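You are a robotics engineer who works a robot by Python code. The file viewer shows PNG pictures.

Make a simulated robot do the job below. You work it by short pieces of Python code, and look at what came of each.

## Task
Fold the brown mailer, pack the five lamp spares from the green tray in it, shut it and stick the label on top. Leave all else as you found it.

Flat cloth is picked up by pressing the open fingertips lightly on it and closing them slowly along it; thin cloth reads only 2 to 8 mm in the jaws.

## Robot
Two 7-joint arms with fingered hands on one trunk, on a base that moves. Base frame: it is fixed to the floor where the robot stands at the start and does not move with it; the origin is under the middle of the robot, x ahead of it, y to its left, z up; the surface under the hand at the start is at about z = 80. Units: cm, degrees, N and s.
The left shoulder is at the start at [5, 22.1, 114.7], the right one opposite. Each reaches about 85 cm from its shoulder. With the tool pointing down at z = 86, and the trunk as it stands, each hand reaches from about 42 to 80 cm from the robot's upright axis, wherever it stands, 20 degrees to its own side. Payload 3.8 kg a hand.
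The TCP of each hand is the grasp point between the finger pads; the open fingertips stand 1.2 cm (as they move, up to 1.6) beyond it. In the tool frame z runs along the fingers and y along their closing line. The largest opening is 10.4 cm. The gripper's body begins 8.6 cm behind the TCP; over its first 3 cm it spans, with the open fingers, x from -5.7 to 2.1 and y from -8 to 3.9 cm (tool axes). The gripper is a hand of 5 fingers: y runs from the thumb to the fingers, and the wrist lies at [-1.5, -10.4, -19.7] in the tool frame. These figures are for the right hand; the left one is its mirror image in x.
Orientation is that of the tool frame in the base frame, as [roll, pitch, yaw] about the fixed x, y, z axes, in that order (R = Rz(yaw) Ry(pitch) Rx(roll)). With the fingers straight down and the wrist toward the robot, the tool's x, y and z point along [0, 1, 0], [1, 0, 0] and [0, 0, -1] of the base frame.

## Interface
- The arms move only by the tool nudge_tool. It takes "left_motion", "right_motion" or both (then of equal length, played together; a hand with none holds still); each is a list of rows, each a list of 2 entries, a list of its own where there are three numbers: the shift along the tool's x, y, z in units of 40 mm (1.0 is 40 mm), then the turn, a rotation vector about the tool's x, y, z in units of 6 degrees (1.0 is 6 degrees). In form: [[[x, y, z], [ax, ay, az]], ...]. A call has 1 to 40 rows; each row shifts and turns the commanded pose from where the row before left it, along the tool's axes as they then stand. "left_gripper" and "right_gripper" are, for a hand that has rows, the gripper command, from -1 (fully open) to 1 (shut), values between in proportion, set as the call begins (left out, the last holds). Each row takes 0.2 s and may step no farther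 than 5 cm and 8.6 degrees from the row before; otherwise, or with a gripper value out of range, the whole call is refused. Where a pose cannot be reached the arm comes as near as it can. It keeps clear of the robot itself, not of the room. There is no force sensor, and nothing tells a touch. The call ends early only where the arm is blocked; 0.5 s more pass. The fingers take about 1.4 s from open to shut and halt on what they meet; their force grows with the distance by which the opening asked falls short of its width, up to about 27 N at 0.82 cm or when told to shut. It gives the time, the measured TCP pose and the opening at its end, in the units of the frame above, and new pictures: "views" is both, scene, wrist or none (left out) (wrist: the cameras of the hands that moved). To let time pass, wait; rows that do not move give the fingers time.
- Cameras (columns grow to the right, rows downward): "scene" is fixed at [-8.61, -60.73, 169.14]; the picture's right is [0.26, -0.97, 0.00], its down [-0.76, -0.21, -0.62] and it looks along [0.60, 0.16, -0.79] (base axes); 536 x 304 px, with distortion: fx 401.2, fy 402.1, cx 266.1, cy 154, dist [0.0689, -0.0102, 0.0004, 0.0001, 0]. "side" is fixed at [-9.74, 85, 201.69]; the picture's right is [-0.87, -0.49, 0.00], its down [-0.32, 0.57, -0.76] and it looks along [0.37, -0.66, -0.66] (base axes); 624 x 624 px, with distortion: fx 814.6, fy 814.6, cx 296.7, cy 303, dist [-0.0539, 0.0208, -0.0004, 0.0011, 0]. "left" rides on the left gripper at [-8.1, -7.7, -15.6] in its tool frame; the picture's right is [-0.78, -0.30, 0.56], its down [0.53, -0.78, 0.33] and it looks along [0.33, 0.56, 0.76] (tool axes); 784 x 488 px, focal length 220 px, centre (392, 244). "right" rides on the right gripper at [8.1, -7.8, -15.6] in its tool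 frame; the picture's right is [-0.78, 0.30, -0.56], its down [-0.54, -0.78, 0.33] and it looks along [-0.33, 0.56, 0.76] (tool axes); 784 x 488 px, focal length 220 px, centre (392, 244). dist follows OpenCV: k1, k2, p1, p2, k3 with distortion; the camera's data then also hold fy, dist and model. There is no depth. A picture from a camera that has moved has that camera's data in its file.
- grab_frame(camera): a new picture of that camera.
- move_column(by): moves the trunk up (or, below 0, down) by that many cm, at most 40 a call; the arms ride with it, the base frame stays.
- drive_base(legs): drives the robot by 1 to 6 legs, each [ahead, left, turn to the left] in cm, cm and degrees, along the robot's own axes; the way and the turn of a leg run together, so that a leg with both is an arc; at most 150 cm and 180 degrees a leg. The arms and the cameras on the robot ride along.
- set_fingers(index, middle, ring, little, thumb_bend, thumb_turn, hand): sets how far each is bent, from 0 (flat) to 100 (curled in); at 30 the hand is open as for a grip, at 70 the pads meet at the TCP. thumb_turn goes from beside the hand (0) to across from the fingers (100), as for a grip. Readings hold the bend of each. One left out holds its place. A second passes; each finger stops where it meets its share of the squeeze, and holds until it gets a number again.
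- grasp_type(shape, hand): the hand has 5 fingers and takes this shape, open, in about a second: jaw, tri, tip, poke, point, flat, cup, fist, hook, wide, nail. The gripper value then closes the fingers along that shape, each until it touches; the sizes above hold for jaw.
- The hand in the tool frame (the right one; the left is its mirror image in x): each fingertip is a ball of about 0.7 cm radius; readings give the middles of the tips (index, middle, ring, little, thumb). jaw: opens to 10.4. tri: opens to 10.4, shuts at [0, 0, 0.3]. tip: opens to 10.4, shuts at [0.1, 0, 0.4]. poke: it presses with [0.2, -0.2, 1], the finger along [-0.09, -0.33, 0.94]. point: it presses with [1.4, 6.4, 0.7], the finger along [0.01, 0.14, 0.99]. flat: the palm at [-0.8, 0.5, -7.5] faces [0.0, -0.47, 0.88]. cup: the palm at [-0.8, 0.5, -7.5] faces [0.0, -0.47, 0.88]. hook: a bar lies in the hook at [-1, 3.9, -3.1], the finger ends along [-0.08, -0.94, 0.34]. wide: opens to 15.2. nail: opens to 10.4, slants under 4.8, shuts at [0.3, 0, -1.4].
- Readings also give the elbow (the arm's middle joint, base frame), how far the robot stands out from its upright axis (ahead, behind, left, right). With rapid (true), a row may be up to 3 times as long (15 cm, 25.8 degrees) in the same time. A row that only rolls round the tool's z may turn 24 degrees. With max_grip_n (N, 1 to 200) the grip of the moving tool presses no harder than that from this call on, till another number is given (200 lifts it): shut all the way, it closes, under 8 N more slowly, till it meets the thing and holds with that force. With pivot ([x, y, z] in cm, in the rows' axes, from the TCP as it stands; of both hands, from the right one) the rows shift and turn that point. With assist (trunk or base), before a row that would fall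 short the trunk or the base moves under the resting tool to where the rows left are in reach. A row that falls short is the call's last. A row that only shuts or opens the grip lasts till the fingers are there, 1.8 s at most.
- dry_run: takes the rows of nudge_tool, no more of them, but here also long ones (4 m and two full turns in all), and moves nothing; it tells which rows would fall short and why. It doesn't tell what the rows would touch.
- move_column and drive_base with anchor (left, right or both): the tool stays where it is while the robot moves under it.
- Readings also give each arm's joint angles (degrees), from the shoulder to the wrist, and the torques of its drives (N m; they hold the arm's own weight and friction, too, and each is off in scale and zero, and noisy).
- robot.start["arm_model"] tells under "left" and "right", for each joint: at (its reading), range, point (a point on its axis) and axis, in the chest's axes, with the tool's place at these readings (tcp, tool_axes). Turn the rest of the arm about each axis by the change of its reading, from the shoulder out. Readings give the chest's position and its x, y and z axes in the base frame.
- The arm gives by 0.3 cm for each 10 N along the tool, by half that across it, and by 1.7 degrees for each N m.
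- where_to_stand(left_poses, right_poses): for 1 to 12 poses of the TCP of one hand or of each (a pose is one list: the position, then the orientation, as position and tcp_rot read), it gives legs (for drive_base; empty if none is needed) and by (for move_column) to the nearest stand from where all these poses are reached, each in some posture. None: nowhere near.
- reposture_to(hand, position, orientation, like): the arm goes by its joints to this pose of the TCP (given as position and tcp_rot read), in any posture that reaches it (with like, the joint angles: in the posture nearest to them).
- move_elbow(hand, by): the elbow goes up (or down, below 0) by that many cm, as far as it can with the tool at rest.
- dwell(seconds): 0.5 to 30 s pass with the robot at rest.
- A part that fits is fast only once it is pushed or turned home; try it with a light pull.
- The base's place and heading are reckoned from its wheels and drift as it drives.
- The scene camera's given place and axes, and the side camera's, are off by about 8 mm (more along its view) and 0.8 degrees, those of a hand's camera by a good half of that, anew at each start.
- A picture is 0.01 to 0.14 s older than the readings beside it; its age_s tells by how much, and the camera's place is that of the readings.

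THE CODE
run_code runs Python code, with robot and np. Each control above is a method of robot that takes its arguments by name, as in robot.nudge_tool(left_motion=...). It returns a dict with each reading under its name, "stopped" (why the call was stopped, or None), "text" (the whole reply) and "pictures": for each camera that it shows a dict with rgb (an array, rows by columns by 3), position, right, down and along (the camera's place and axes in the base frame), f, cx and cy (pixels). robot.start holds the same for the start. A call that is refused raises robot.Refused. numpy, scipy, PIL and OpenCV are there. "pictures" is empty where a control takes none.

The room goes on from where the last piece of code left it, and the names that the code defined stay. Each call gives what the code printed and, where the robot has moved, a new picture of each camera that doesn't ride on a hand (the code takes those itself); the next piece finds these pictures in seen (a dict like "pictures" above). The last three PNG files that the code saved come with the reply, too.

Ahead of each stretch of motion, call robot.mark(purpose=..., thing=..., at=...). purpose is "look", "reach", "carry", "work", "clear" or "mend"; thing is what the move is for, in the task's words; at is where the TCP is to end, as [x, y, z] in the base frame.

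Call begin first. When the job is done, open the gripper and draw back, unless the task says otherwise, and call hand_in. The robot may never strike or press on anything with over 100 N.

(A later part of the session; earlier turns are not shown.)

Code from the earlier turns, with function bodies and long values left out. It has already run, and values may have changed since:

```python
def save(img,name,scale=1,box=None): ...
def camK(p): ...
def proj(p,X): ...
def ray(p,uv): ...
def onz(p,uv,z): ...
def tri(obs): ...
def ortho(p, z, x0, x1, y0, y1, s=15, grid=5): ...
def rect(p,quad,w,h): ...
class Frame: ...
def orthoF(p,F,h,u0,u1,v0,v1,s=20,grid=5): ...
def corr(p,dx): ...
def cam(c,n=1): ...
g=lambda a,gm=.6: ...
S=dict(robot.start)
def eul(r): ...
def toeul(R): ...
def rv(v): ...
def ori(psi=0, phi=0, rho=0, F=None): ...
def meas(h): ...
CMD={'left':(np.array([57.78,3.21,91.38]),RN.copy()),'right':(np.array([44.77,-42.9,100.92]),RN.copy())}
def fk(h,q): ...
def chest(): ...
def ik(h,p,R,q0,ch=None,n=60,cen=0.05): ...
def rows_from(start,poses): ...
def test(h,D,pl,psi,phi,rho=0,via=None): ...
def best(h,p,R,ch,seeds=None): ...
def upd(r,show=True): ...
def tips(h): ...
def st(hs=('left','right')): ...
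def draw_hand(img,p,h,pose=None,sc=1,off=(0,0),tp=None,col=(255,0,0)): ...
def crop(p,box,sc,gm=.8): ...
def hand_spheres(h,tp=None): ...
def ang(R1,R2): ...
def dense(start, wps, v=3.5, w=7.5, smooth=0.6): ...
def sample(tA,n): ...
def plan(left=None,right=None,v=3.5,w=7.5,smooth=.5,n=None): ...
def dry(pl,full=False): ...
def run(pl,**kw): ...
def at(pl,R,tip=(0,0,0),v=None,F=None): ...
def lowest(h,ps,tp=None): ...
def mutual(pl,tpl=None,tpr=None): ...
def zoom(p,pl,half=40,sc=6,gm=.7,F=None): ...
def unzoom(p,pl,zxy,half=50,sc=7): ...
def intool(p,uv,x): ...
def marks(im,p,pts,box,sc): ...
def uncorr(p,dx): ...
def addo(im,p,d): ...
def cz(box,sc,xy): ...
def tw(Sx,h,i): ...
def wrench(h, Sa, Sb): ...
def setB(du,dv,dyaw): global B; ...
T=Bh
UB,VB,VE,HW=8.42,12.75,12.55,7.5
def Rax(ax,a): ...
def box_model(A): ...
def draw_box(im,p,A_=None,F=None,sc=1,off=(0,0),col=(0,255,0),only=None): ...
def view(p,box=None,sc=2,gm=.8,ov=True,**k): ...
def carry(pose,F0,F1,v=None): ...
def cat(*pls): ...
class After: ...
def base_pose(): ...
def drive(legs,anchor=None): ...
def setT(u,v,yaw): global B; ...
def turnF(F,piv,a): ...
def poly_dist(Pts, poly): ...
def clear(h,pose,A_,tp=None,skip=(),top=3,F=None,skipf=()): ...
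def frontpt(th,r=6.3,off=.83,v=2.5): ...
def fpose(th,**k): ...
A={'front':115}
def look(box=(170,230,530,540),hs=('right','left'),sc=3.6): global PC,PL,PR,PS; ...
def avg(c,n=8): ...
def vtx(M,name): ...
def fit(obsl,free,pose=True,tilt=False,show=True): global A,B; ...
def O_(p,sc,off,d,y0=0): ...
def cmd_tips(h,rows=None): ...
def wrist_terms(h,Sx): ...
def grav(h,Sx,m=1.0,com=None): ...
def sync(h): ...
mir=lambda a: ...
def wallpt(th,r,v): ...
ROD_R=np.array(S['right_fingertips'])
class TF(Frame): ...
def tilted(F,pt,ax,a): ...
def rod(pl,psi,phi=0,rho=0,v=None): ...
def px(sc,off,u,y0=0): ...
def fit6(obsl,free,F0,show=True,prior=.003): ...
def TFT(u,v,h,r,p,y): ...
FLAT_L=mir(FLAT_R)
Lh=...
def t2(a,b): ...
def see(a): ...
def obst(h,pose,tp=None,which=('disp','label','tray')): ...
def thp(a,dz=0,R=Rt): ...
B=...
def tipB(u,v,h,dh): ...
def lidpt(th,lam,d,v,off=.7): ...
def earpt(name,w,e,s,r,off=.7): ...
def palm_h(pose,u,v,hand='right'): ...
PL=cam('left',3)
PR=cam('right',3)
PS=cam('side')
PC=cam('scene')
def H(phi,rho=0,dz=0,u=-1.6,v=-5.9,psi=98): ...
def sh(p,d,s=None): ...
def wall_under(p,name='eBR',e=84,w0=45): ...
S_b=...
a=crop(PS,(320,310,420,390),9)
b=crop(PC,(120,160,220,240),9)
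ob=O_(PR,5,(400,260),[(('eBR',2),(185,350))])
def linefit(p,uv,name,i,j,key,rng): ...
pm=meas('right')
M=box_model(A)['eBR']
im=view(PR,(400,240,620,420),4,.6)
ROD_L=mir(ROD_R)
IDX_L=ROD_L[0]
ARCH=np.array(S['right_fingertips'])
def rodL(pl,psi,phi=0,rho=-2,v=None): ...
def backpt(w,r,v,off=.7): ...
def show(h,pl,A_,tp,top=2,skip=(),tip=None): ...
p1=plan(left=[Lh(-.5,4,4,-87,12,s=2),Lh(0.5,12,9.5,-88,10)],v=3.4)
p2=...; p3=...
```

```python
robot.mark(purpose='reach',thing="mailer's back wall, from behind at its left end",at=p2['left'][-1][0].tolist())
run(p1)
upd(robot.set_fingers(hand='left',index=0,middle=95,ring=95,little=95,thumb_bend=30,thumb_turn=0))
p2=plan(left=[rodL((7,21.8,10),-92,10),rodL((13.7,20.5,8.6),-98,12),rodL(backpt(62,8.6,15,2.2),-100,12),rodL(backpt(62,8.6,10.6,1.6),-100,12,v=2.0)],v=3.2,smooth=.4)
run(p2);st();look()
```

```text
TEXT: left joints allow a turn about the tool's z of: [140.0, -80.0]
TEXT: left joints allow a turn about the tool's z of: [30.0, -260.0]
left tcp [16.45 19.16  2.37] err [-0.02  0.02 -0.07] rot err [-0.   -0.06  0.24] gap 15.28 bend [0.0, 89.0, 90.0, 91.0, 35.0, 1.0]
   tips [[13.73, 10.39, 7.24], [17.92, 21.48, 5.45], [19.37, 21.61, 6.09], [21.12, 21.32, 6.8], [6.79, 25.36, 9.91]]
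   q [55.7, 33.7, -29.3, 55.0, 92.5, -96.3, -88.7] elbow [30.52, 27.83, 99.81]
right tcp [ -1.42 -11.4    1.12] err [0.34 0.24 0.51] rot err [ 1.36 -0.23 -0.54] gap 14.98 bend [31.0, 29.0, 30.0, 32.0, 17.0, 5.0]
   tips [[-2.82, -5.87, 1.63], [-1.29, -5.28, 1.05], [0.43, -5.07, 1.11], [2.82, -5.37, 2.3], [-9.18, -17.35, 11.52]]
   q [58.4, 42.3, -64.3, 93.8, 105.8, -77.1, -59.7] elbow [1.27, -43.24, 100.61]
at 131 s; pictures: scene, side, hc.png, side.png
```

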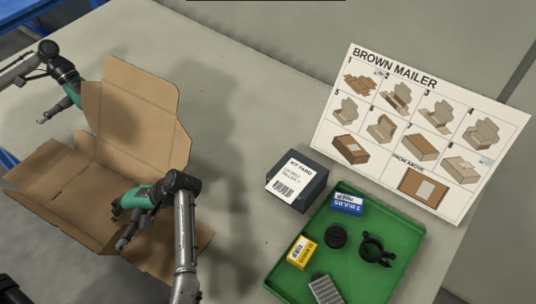

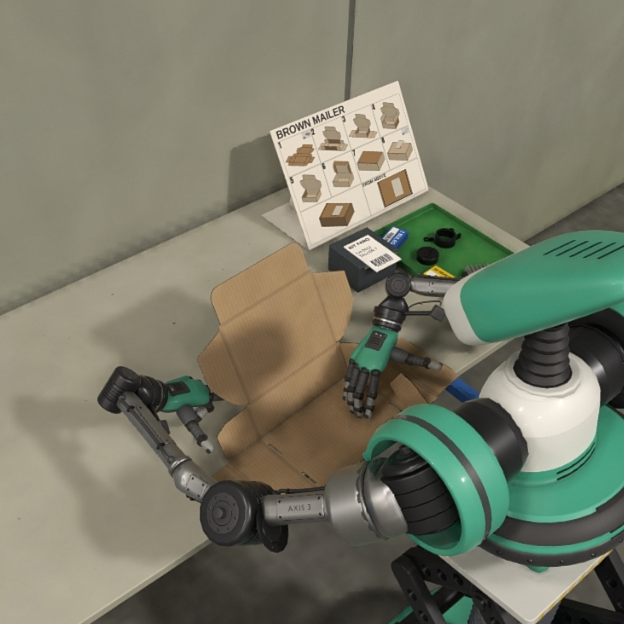

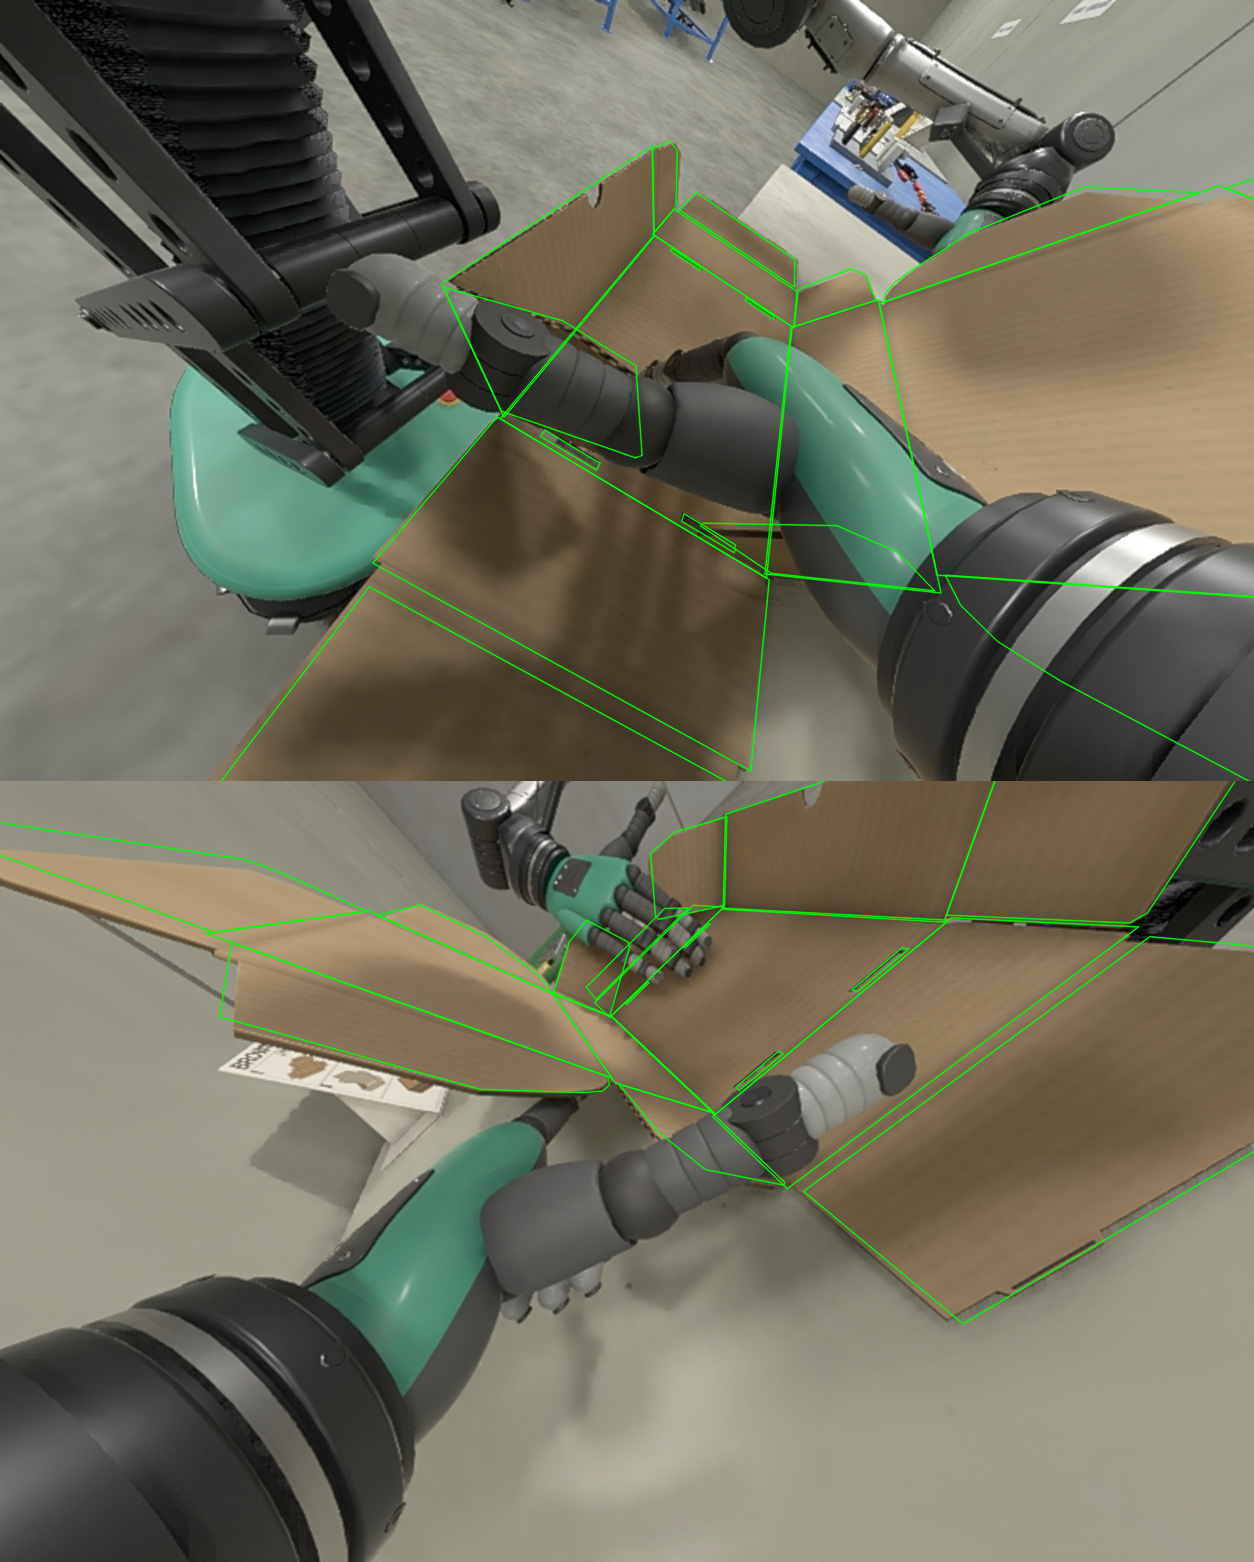

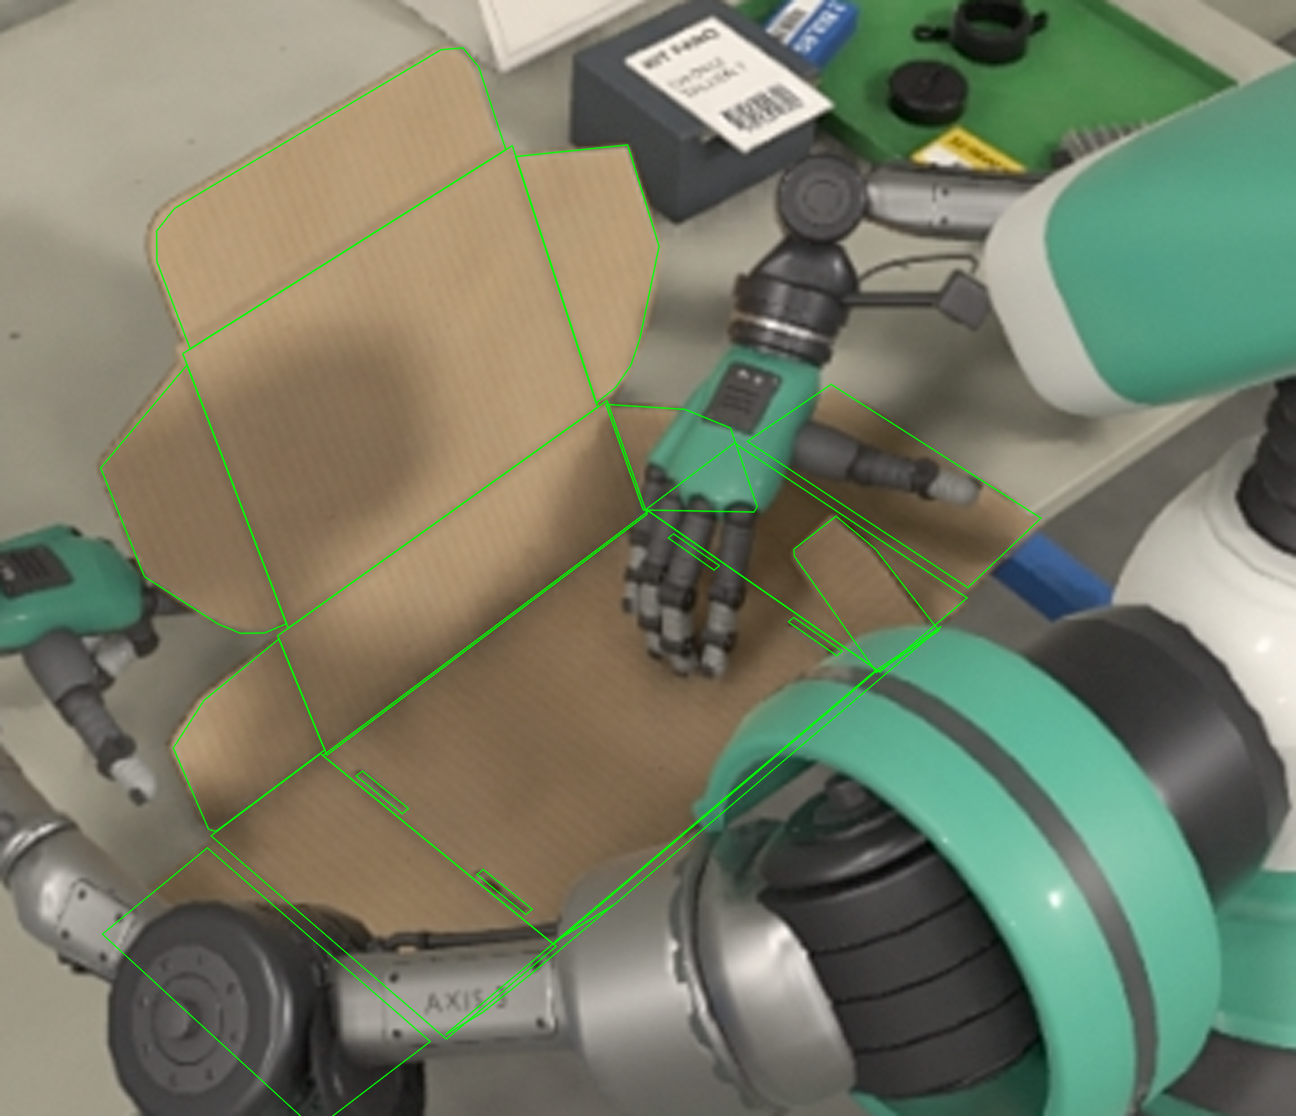

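```python
p3=plan(left=[rodL(backpt(w,8.6,10.6,.5),ps,12) for w,ps in((68,-99),(78,-97),(88,-95))],v=1.3)
def HR(phi,rho,h=.45,u=-1.5,v=-5.35,psi=98): return at((u,v,h),ori(psi,phi,rho),ARCH[1])
with After(p3): p4=plan(right=[HR(13,14)],w=2.5,v=1)
pl=cat(p3,p4)
if dry(pl):
    robot.mark(purpose='work',thing="mailer's back wall: push it upright and hold it by its right ear",at=pl['left'][-1][0].tolist())
    run(pl);st();A.update(back=88);look();print(palm_h(meas('right'),3.3,-13.6))
```

```text
13 rows: every row is in reach
TEXT: left joints allow a turn about the tool's z of: [110.0, -220.0] | right joints allow a turn about the tool's z of: [210.0, -120.0]
left tcp [11.07 19.32  4.18] err [ 0.01 -0.02  0.  ] rot err [-0.19  0.06 -0.16] gap 15.22 bend [0.0, 95.0, 95.0, 95.0, 35.0, 1.0]
   tips [[9.21, 10.62, 8.78], [12.37, 21.43, 8.65], [13.91, 21.6, 9.1], [15.72, 21.64, 9.49], [0.96, 24.75, 11.72]]
   q [41.4, 44.7, -24.4, 80.0, 99.0, -89.8, -75.7] elbow [26.36, 34.77, 97.99]
right tcp [ -1.54 -11.43   0.17] err [0.23 0.16 0.43] rot err [ 0.94 -1.17 -0.35] gap 14.98 bend [31.0, 29.0, 30.0, 31.0, 17.0, 5.0]
   tips [[-2.96, -6.02, 1.4], [-1.47, -5.37, 0.9], [0.28, -5.14, 0.99], [2.67, -5.57, 2.12], [-9.24, -18.72, 9.72]]
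   q [54.3, 42.6, -61.5, 90.8, 111.1, -76.3, -67.9] elbow [0.06, -42.81, 99.44]
(7.23, -2.7, -1.8)
at 135 s; pictures: scene, side, hc.png, side.png
```

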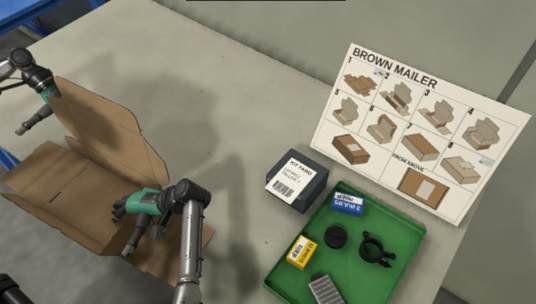

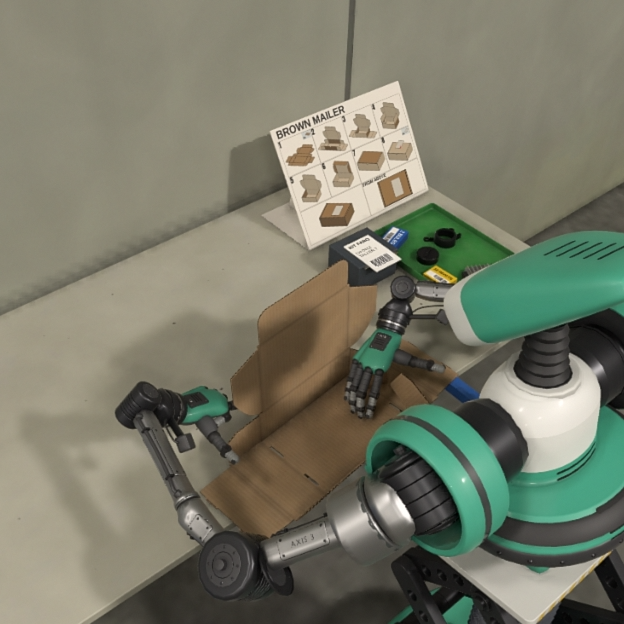

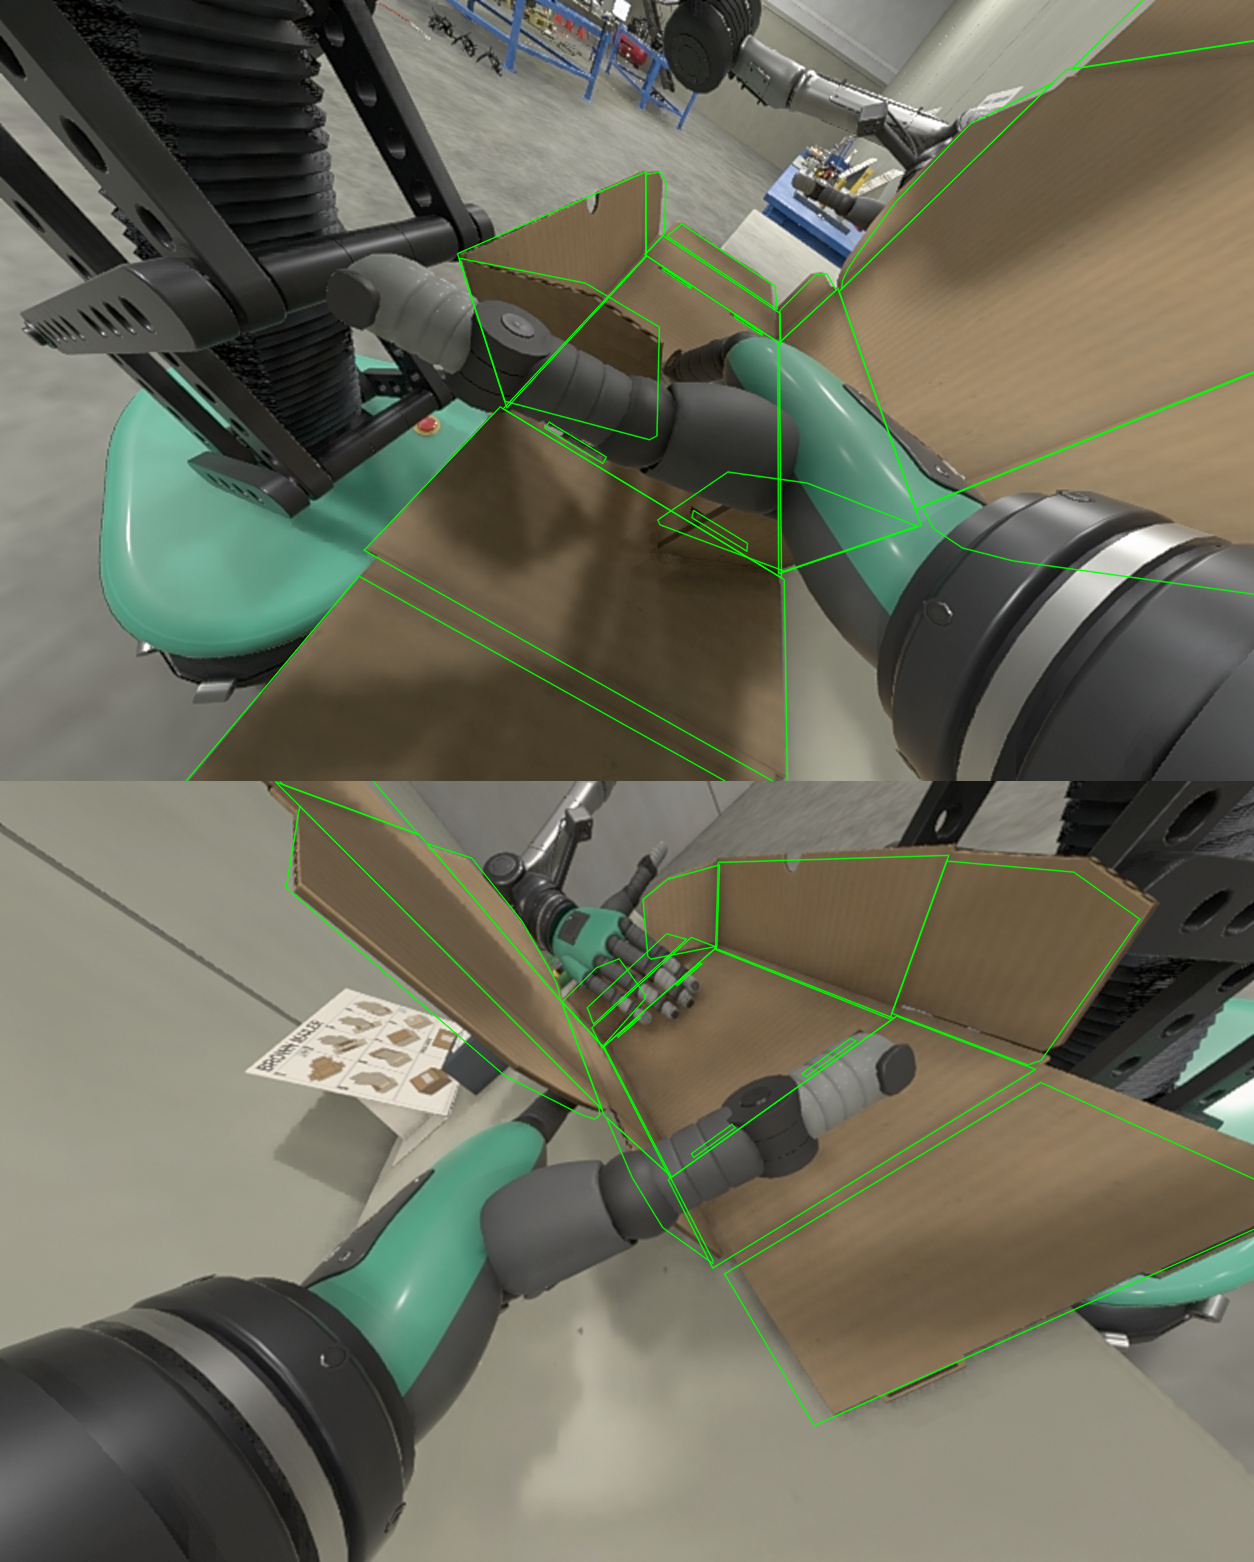

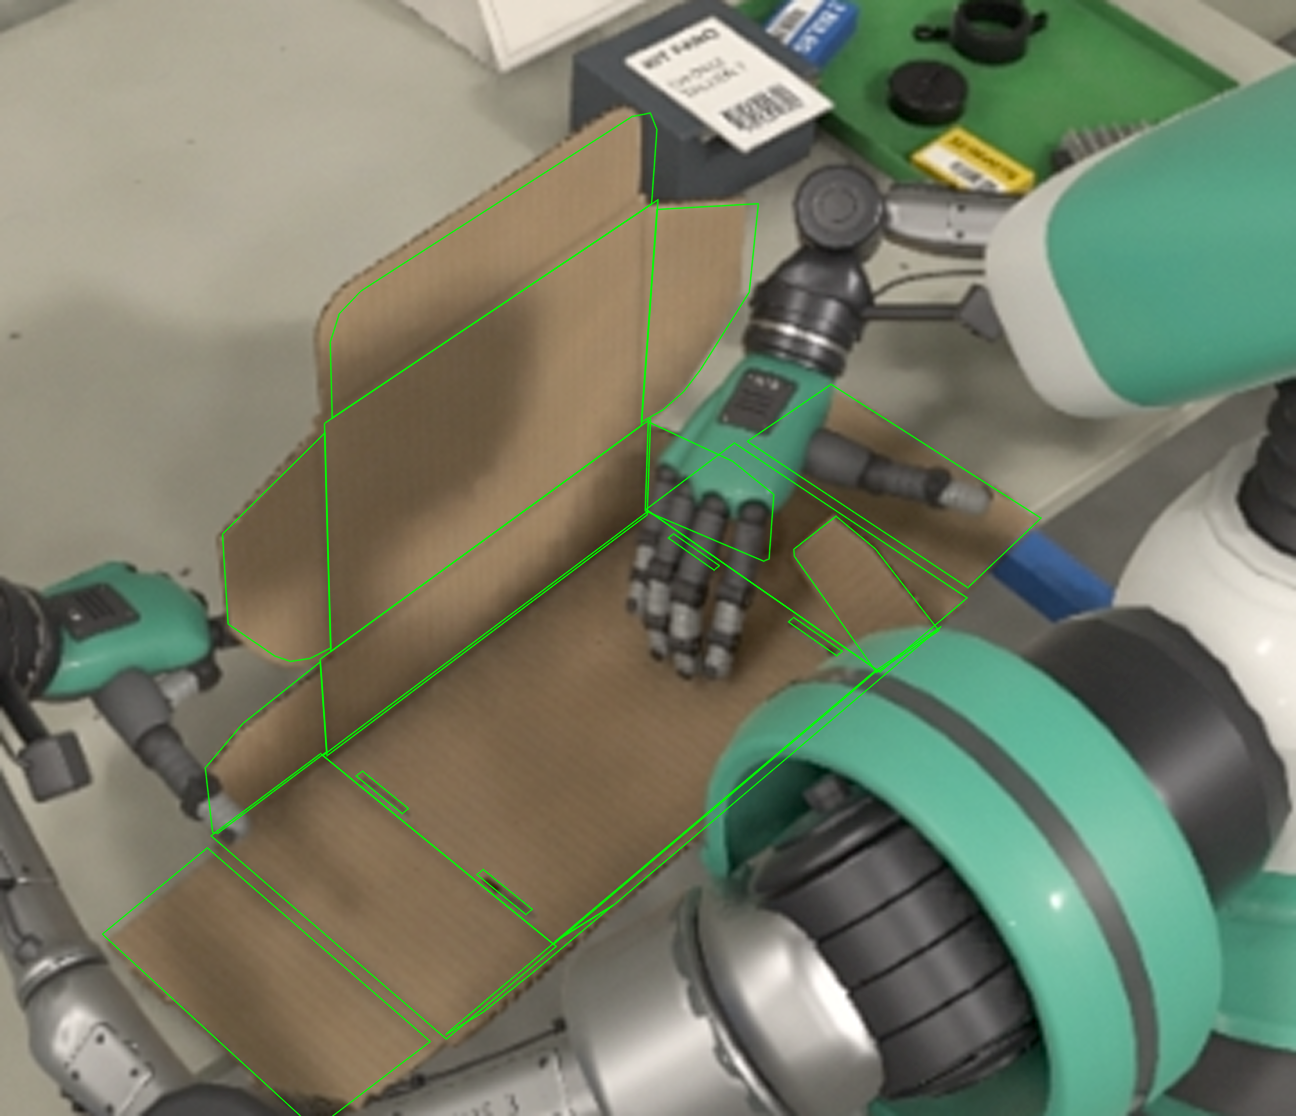

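```python
import inspect
st()
print(A)
print(B.__dict__ if hasattr(B,'__dict__') else B)
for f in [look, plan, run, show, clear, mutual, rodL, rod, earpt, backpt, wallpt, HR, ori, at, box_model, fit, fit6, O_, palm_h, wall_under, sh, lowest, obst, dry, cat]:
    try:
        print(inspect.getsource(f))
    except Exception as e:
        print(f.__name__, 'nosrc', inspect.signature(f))
```

```text
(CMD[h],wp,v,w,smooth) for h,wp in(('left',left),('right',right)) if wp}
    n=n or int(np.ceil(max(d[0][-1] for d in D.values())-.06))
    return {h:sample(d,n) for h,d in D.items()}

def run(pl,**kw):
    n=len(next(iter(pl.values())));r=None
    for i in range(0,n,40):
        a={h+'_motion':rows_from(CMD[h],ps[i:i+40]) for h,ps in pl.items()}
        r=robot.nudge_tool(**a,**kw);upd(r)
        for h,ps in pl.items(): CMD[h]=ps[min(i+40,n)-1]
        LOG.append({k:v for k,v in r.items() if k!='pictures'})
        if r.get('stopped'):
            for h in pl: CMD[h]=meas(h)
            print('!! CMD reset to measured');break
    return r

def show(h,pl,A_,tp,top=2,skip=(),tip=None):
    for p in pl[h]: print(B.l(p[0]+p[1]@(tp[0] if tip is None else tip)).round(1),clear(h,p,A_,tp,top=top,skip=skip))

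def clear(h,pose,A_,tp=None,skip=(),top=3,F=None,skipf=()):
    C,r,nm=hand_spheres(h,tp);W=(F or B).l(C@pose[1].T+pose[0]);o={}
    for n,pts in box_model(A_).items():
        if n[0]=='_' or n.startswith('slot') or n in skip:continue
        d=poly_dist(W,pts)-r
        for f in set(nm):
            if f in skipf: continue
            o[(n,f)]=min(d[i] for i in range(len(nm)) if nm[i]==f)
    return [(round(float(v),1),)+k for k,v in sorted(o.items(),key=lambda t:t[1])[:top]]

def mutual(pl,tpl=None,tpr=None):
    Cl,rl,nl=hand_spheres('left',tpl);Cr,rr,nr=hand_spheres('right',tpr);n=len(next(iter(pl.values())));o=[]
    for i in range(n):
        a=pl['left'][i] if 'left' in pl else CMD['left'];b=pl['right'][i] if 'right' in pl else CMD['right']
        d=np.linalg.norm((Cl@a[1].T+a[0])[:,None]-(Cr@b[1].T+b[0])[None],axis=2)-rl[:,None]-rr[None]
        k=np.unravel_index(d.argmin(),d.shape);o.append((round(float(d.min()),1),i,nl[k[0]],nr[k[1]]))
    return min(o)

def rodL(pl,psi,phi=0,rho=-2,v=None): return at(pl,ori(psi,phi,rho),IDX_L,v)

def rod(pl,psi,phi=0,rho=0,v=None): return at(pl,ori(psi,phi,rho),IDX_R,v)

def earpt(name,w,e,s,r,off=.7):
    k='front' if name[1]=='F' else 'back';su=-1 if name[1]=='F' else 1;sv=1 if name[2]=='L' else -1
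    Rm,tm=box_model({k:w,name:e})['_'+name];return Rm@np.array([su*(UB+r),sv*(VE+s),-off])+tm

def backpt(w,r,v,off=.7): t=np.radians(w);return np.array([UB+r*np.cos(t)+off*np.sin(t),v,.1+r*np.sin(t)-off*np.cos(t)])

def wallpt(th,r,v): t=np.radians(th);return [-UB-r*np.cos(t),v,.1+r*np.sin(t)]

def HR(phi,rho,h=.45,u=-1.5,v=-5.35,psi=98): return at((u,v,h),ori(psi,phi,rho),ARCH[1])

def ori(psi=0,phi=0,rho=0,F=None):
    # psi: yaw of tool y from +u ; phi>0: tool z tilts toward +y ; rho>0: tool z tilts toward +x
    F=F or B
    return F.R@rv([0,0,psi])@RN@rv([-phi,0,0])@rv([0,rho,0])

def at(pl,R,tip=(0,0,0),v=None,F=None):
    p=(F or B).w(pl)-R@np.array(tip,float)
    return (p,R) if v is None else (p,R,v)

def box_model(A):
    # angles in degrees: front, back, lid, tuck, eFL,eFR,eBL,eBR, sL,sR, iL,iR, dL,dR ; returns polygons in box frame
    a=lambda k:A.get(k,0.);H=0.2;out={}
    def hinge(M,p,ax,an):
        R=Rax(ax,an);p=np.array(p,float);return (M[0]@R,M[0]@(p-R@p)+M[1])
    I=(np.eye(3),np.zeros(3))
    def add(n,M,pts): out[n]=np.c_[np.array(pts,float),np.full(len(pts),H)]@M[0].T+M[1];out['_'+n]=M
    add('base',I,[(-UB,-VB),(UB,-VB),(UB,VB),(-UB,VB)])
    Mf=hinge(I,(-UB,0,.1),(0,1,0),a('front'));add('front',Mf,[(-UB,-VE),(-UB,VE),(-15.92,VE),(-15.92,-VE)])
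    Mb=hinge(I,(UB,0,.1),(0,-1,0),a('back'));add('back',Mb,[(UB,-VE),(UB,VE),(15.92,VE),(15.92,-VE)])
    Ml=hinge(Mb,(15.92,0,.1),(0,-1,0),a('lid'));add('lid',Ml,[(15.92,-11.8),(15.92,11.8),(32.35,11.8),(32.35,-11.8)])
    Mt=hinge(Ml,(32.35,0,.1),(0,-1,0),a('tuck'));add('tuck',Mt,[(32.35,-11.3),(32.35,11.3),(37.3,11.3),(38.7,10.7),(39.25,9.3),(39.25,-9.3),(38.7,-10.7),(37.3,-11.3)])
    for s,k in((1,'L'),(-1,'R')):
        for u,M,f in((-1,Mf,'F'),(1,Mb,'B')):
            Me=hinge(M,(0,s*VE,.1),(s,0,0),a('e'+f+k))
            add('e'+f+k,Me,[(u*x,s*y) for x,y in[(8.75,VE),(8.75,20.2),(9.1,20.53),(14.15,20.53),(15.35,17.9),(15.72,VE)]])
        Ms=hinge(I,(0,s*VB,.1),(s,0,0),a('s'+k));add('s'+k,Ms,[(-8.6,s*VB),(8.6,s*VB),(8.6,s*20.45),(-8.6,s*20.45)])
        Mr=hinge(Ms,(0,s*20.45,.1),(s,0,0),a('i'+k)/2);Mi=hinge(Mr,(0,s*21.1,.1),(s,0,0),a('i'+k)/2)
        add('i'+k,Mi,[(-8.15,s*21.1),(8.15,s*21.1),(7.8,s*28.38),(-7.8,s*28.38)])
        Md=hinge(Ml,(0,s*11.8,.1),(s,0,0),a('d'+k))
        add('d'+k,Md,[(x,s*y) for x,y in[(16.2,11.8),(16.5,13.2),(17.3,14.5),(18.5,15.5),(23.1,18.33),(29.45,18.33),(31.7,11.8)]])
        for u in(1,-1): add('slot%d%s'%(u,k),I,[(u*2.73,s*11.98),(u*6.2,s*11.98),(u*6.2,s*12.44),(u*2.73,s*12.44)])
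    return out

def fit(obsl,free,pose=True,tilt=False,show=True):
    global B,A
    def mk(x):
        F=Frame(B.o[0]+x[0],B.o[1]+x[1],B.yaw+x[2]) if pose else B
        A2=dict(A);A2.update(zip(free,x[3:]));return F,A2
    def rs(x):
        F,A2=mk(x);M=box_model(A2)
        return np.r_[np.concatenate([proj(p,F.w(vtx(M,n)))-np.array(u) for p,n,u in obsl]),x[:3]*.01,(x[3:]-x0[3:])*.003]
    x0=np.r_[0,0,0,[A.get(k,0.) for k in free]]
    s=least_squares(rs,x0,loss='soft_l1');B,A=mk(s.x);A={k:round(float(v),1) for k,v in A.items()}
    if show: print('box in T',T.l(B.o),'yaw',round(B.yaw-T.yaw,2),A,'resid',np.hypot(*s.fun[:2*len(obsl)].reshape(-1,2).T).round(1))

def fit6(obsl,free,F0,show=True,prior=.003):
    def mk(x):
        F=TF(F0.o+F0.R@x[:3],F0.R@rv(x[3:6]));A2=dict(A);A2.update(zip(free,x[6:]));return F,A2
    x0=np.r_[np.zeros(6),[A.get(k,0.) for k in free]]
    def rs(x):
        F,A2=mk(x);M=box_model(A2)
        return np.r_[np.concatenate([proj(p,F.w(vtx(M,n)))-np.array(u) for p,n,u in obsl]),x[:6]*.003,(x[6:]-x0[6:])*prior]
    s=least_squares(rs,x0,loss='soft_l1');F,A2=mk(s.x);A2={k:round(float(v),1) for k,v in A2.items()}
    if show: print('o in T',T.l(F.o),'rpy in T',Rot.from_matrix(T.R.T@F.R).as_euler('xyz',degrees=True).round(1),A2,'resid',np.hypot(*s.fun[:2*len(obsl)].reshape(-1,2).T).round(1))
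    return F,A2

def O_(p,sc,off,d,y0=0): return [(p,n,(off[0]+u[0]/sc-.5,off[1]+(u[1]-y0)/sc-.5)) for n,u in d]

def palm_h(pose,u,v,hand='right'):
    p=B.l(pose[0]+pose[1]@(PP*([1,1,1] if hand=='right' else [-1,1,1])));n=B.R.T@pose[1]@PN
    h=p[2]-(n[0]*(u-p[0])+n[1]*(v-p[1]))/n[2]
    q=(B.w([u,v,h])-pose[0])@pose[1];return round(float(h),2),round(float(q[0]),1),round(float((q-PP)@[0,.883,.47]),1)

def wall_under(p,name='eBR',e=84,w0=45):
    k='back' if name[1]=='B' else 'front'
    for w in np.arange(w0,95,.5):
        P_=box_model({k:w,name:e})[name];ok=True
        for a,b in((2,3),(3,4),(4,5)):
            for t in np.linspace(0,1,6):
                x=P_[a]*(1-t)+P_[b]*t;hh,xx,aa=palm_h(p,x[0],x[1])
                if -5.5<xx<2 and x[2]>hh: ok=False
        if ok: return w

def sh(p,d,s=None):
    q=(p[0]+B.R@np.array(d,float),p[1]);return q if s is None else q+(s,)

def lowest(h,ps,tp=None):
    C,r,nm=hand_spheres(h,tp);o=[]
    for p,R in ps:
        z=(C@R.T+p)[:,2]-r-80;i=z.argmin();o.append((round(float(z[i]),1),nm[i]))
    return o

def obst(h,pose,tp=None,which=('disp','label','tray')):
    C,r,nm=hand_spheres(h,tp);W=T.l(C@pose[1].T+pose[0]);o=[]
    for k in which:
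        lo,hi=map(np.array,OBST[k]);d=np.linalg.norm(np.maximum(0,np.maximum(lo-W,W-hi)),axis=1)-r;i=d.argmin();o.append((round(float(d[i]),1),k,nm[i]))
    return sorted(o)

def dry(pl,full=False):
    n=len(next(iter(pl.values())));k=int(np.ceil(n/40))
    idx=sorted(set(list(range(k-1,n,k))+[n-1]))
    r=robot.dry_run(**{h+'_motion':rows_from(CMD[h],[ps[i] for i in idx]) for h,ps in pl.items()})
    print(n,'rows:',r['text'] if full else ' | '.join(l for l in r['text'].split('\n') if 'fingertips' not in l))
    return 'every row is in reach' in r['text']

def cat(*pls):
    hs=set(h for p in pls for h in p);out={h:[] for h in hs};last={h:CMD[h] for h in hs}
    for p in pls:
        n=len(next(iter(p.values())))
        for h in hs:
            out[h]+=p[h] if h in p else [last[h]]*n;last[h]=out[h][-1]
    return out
at 135 s; pictures: none, as the robot has not moved
```

```python
st()
print(A)
print(T.l(B.o),B.yaw-T.yaw)
look()
```

```text
left tcp [11.07 19.32  4.18] err [ 0.01 -0.02  0.  ] rot err [-0.19  0.06 -0.16] gap 15.22 bend [0.0, 95.0, 95.0, 95.0, 35.0, 1.0]
   tips [[9.21, 10.62, 8.78], [12.37, 21.43, 8.65], [13.91, 21.6, 9.1], [15.72, 21.64, 9.49], [0.96, 24.75, 11.72]]
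   q [41.4, 44.7, -24.4, 80.0, 99.0, -89.8, -75.7] elbow [26.36, 34.77, 97.99]
right tcp [ -1.54 -11.43   0.17] err [0.23 0.16 0.43] rot err [ 0.94 -1.17 -0.35] gap 14.98 bend [31.0, 29.0, 30.0, 31.0, 17.0, 5.0]
   tips [[-2.96, -6.02, 1.4], [-1.47, -5.37, 0.9], [0.28, -5.14, 0.99], [2.67, -5.57, 2.12], [-9.24, -18.72, 9.72]]
   q [54.3, 42.6, -61.5, 90.8, 111.1, -76.3, -67.9] elbow [0.06, -42.81, 99.44]
{'front': 61.0, 'back': 88, 'lid': 2.3, 'dR': 15.7, 'dL': -1, 'eFL': 0.0, 'eFR': 86.0, 'eBR': 77.5, 'eBL': 0}
[-14.94   3.25   0.  ] 5.31208157826784
at 135 s; pictures: hc.png, side.png
```

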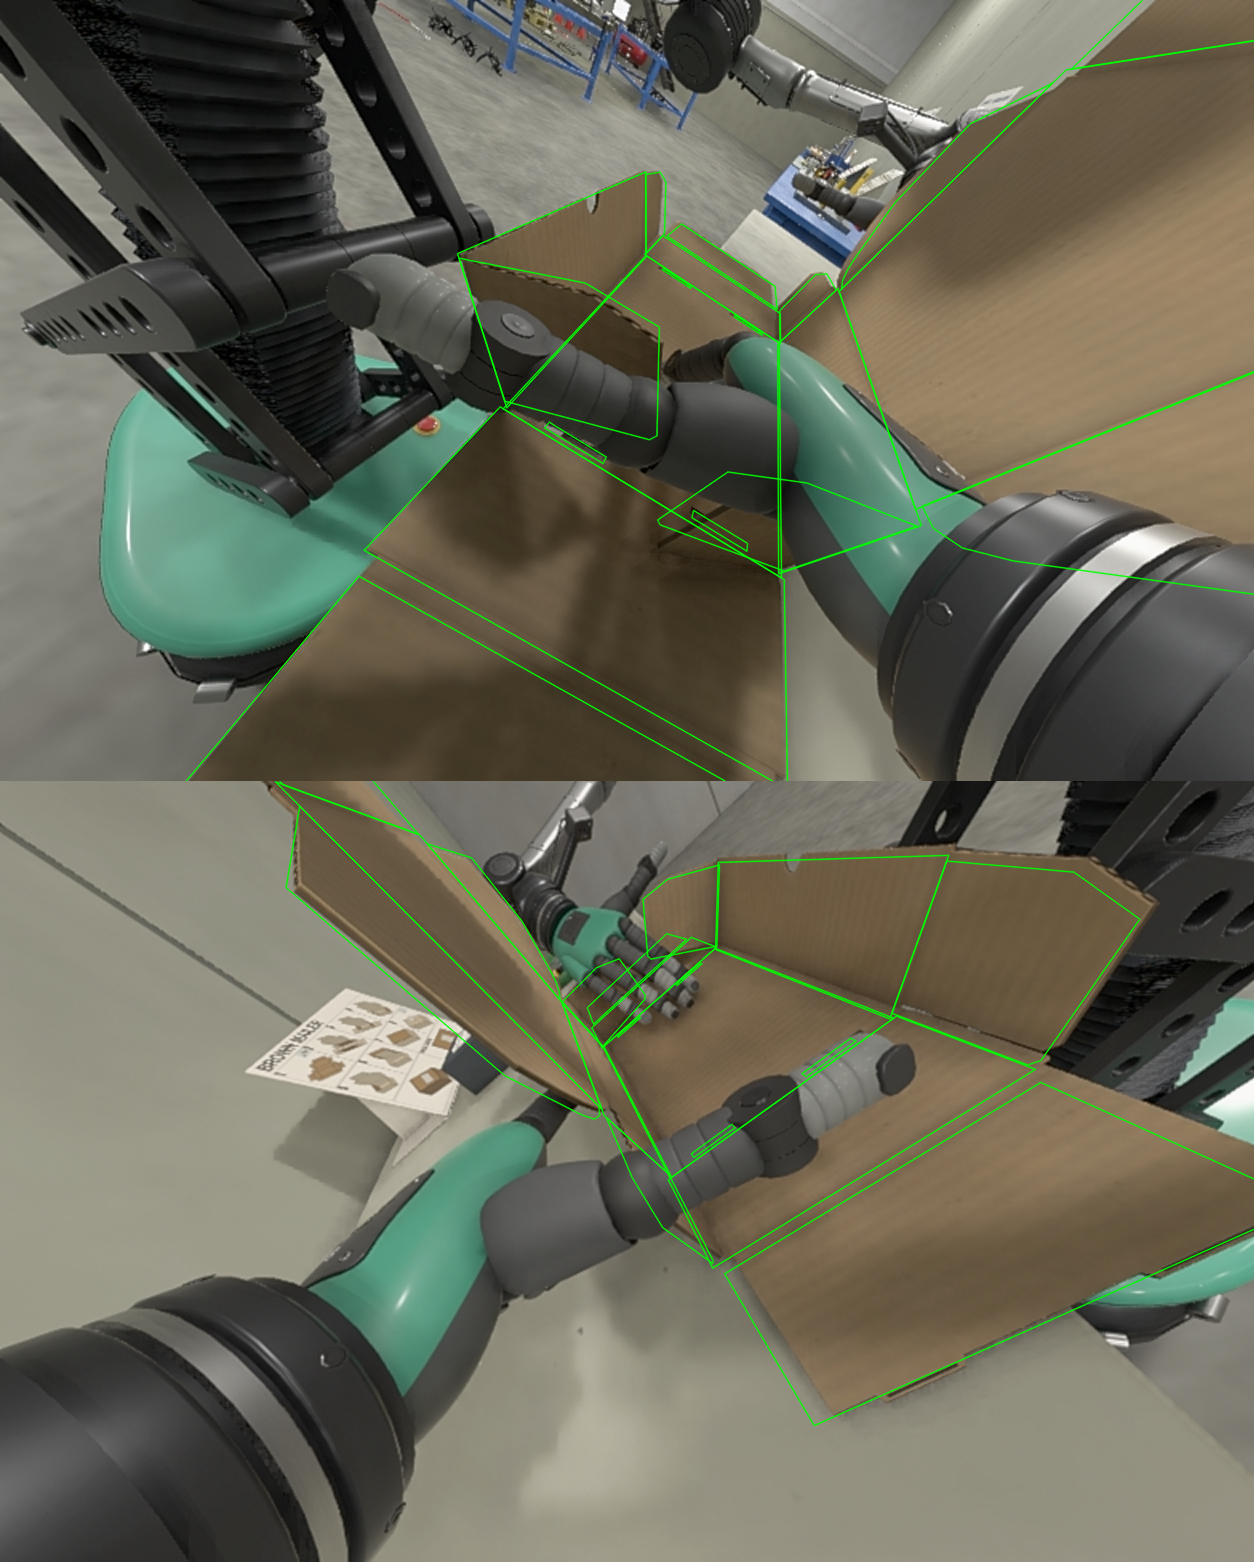

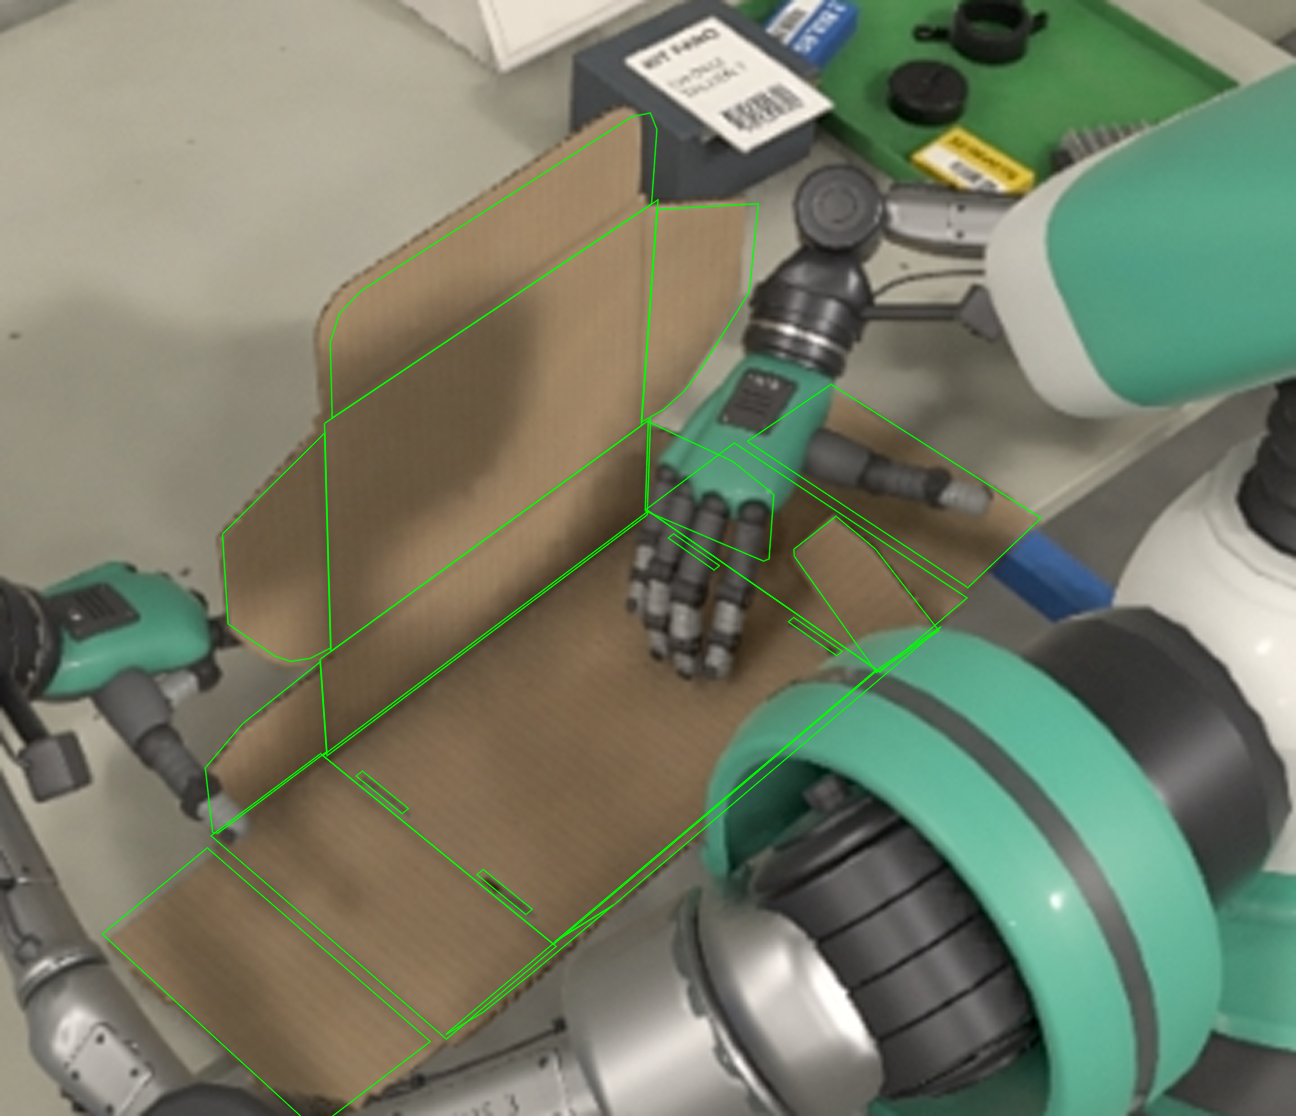

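```python
save(view(PL,(380,20,784,430),sc=3.2,ov=False),'a.png')
save(view(PR,(90,80,540,488),sc=2.8,ov=False,gm=.6),'b.png')
save(view(PS,(170,230,530,540),sc=3.6,ov=False),'c.png')
```

```text
at 135 s; pictures: a.png, b.png, c.png
```

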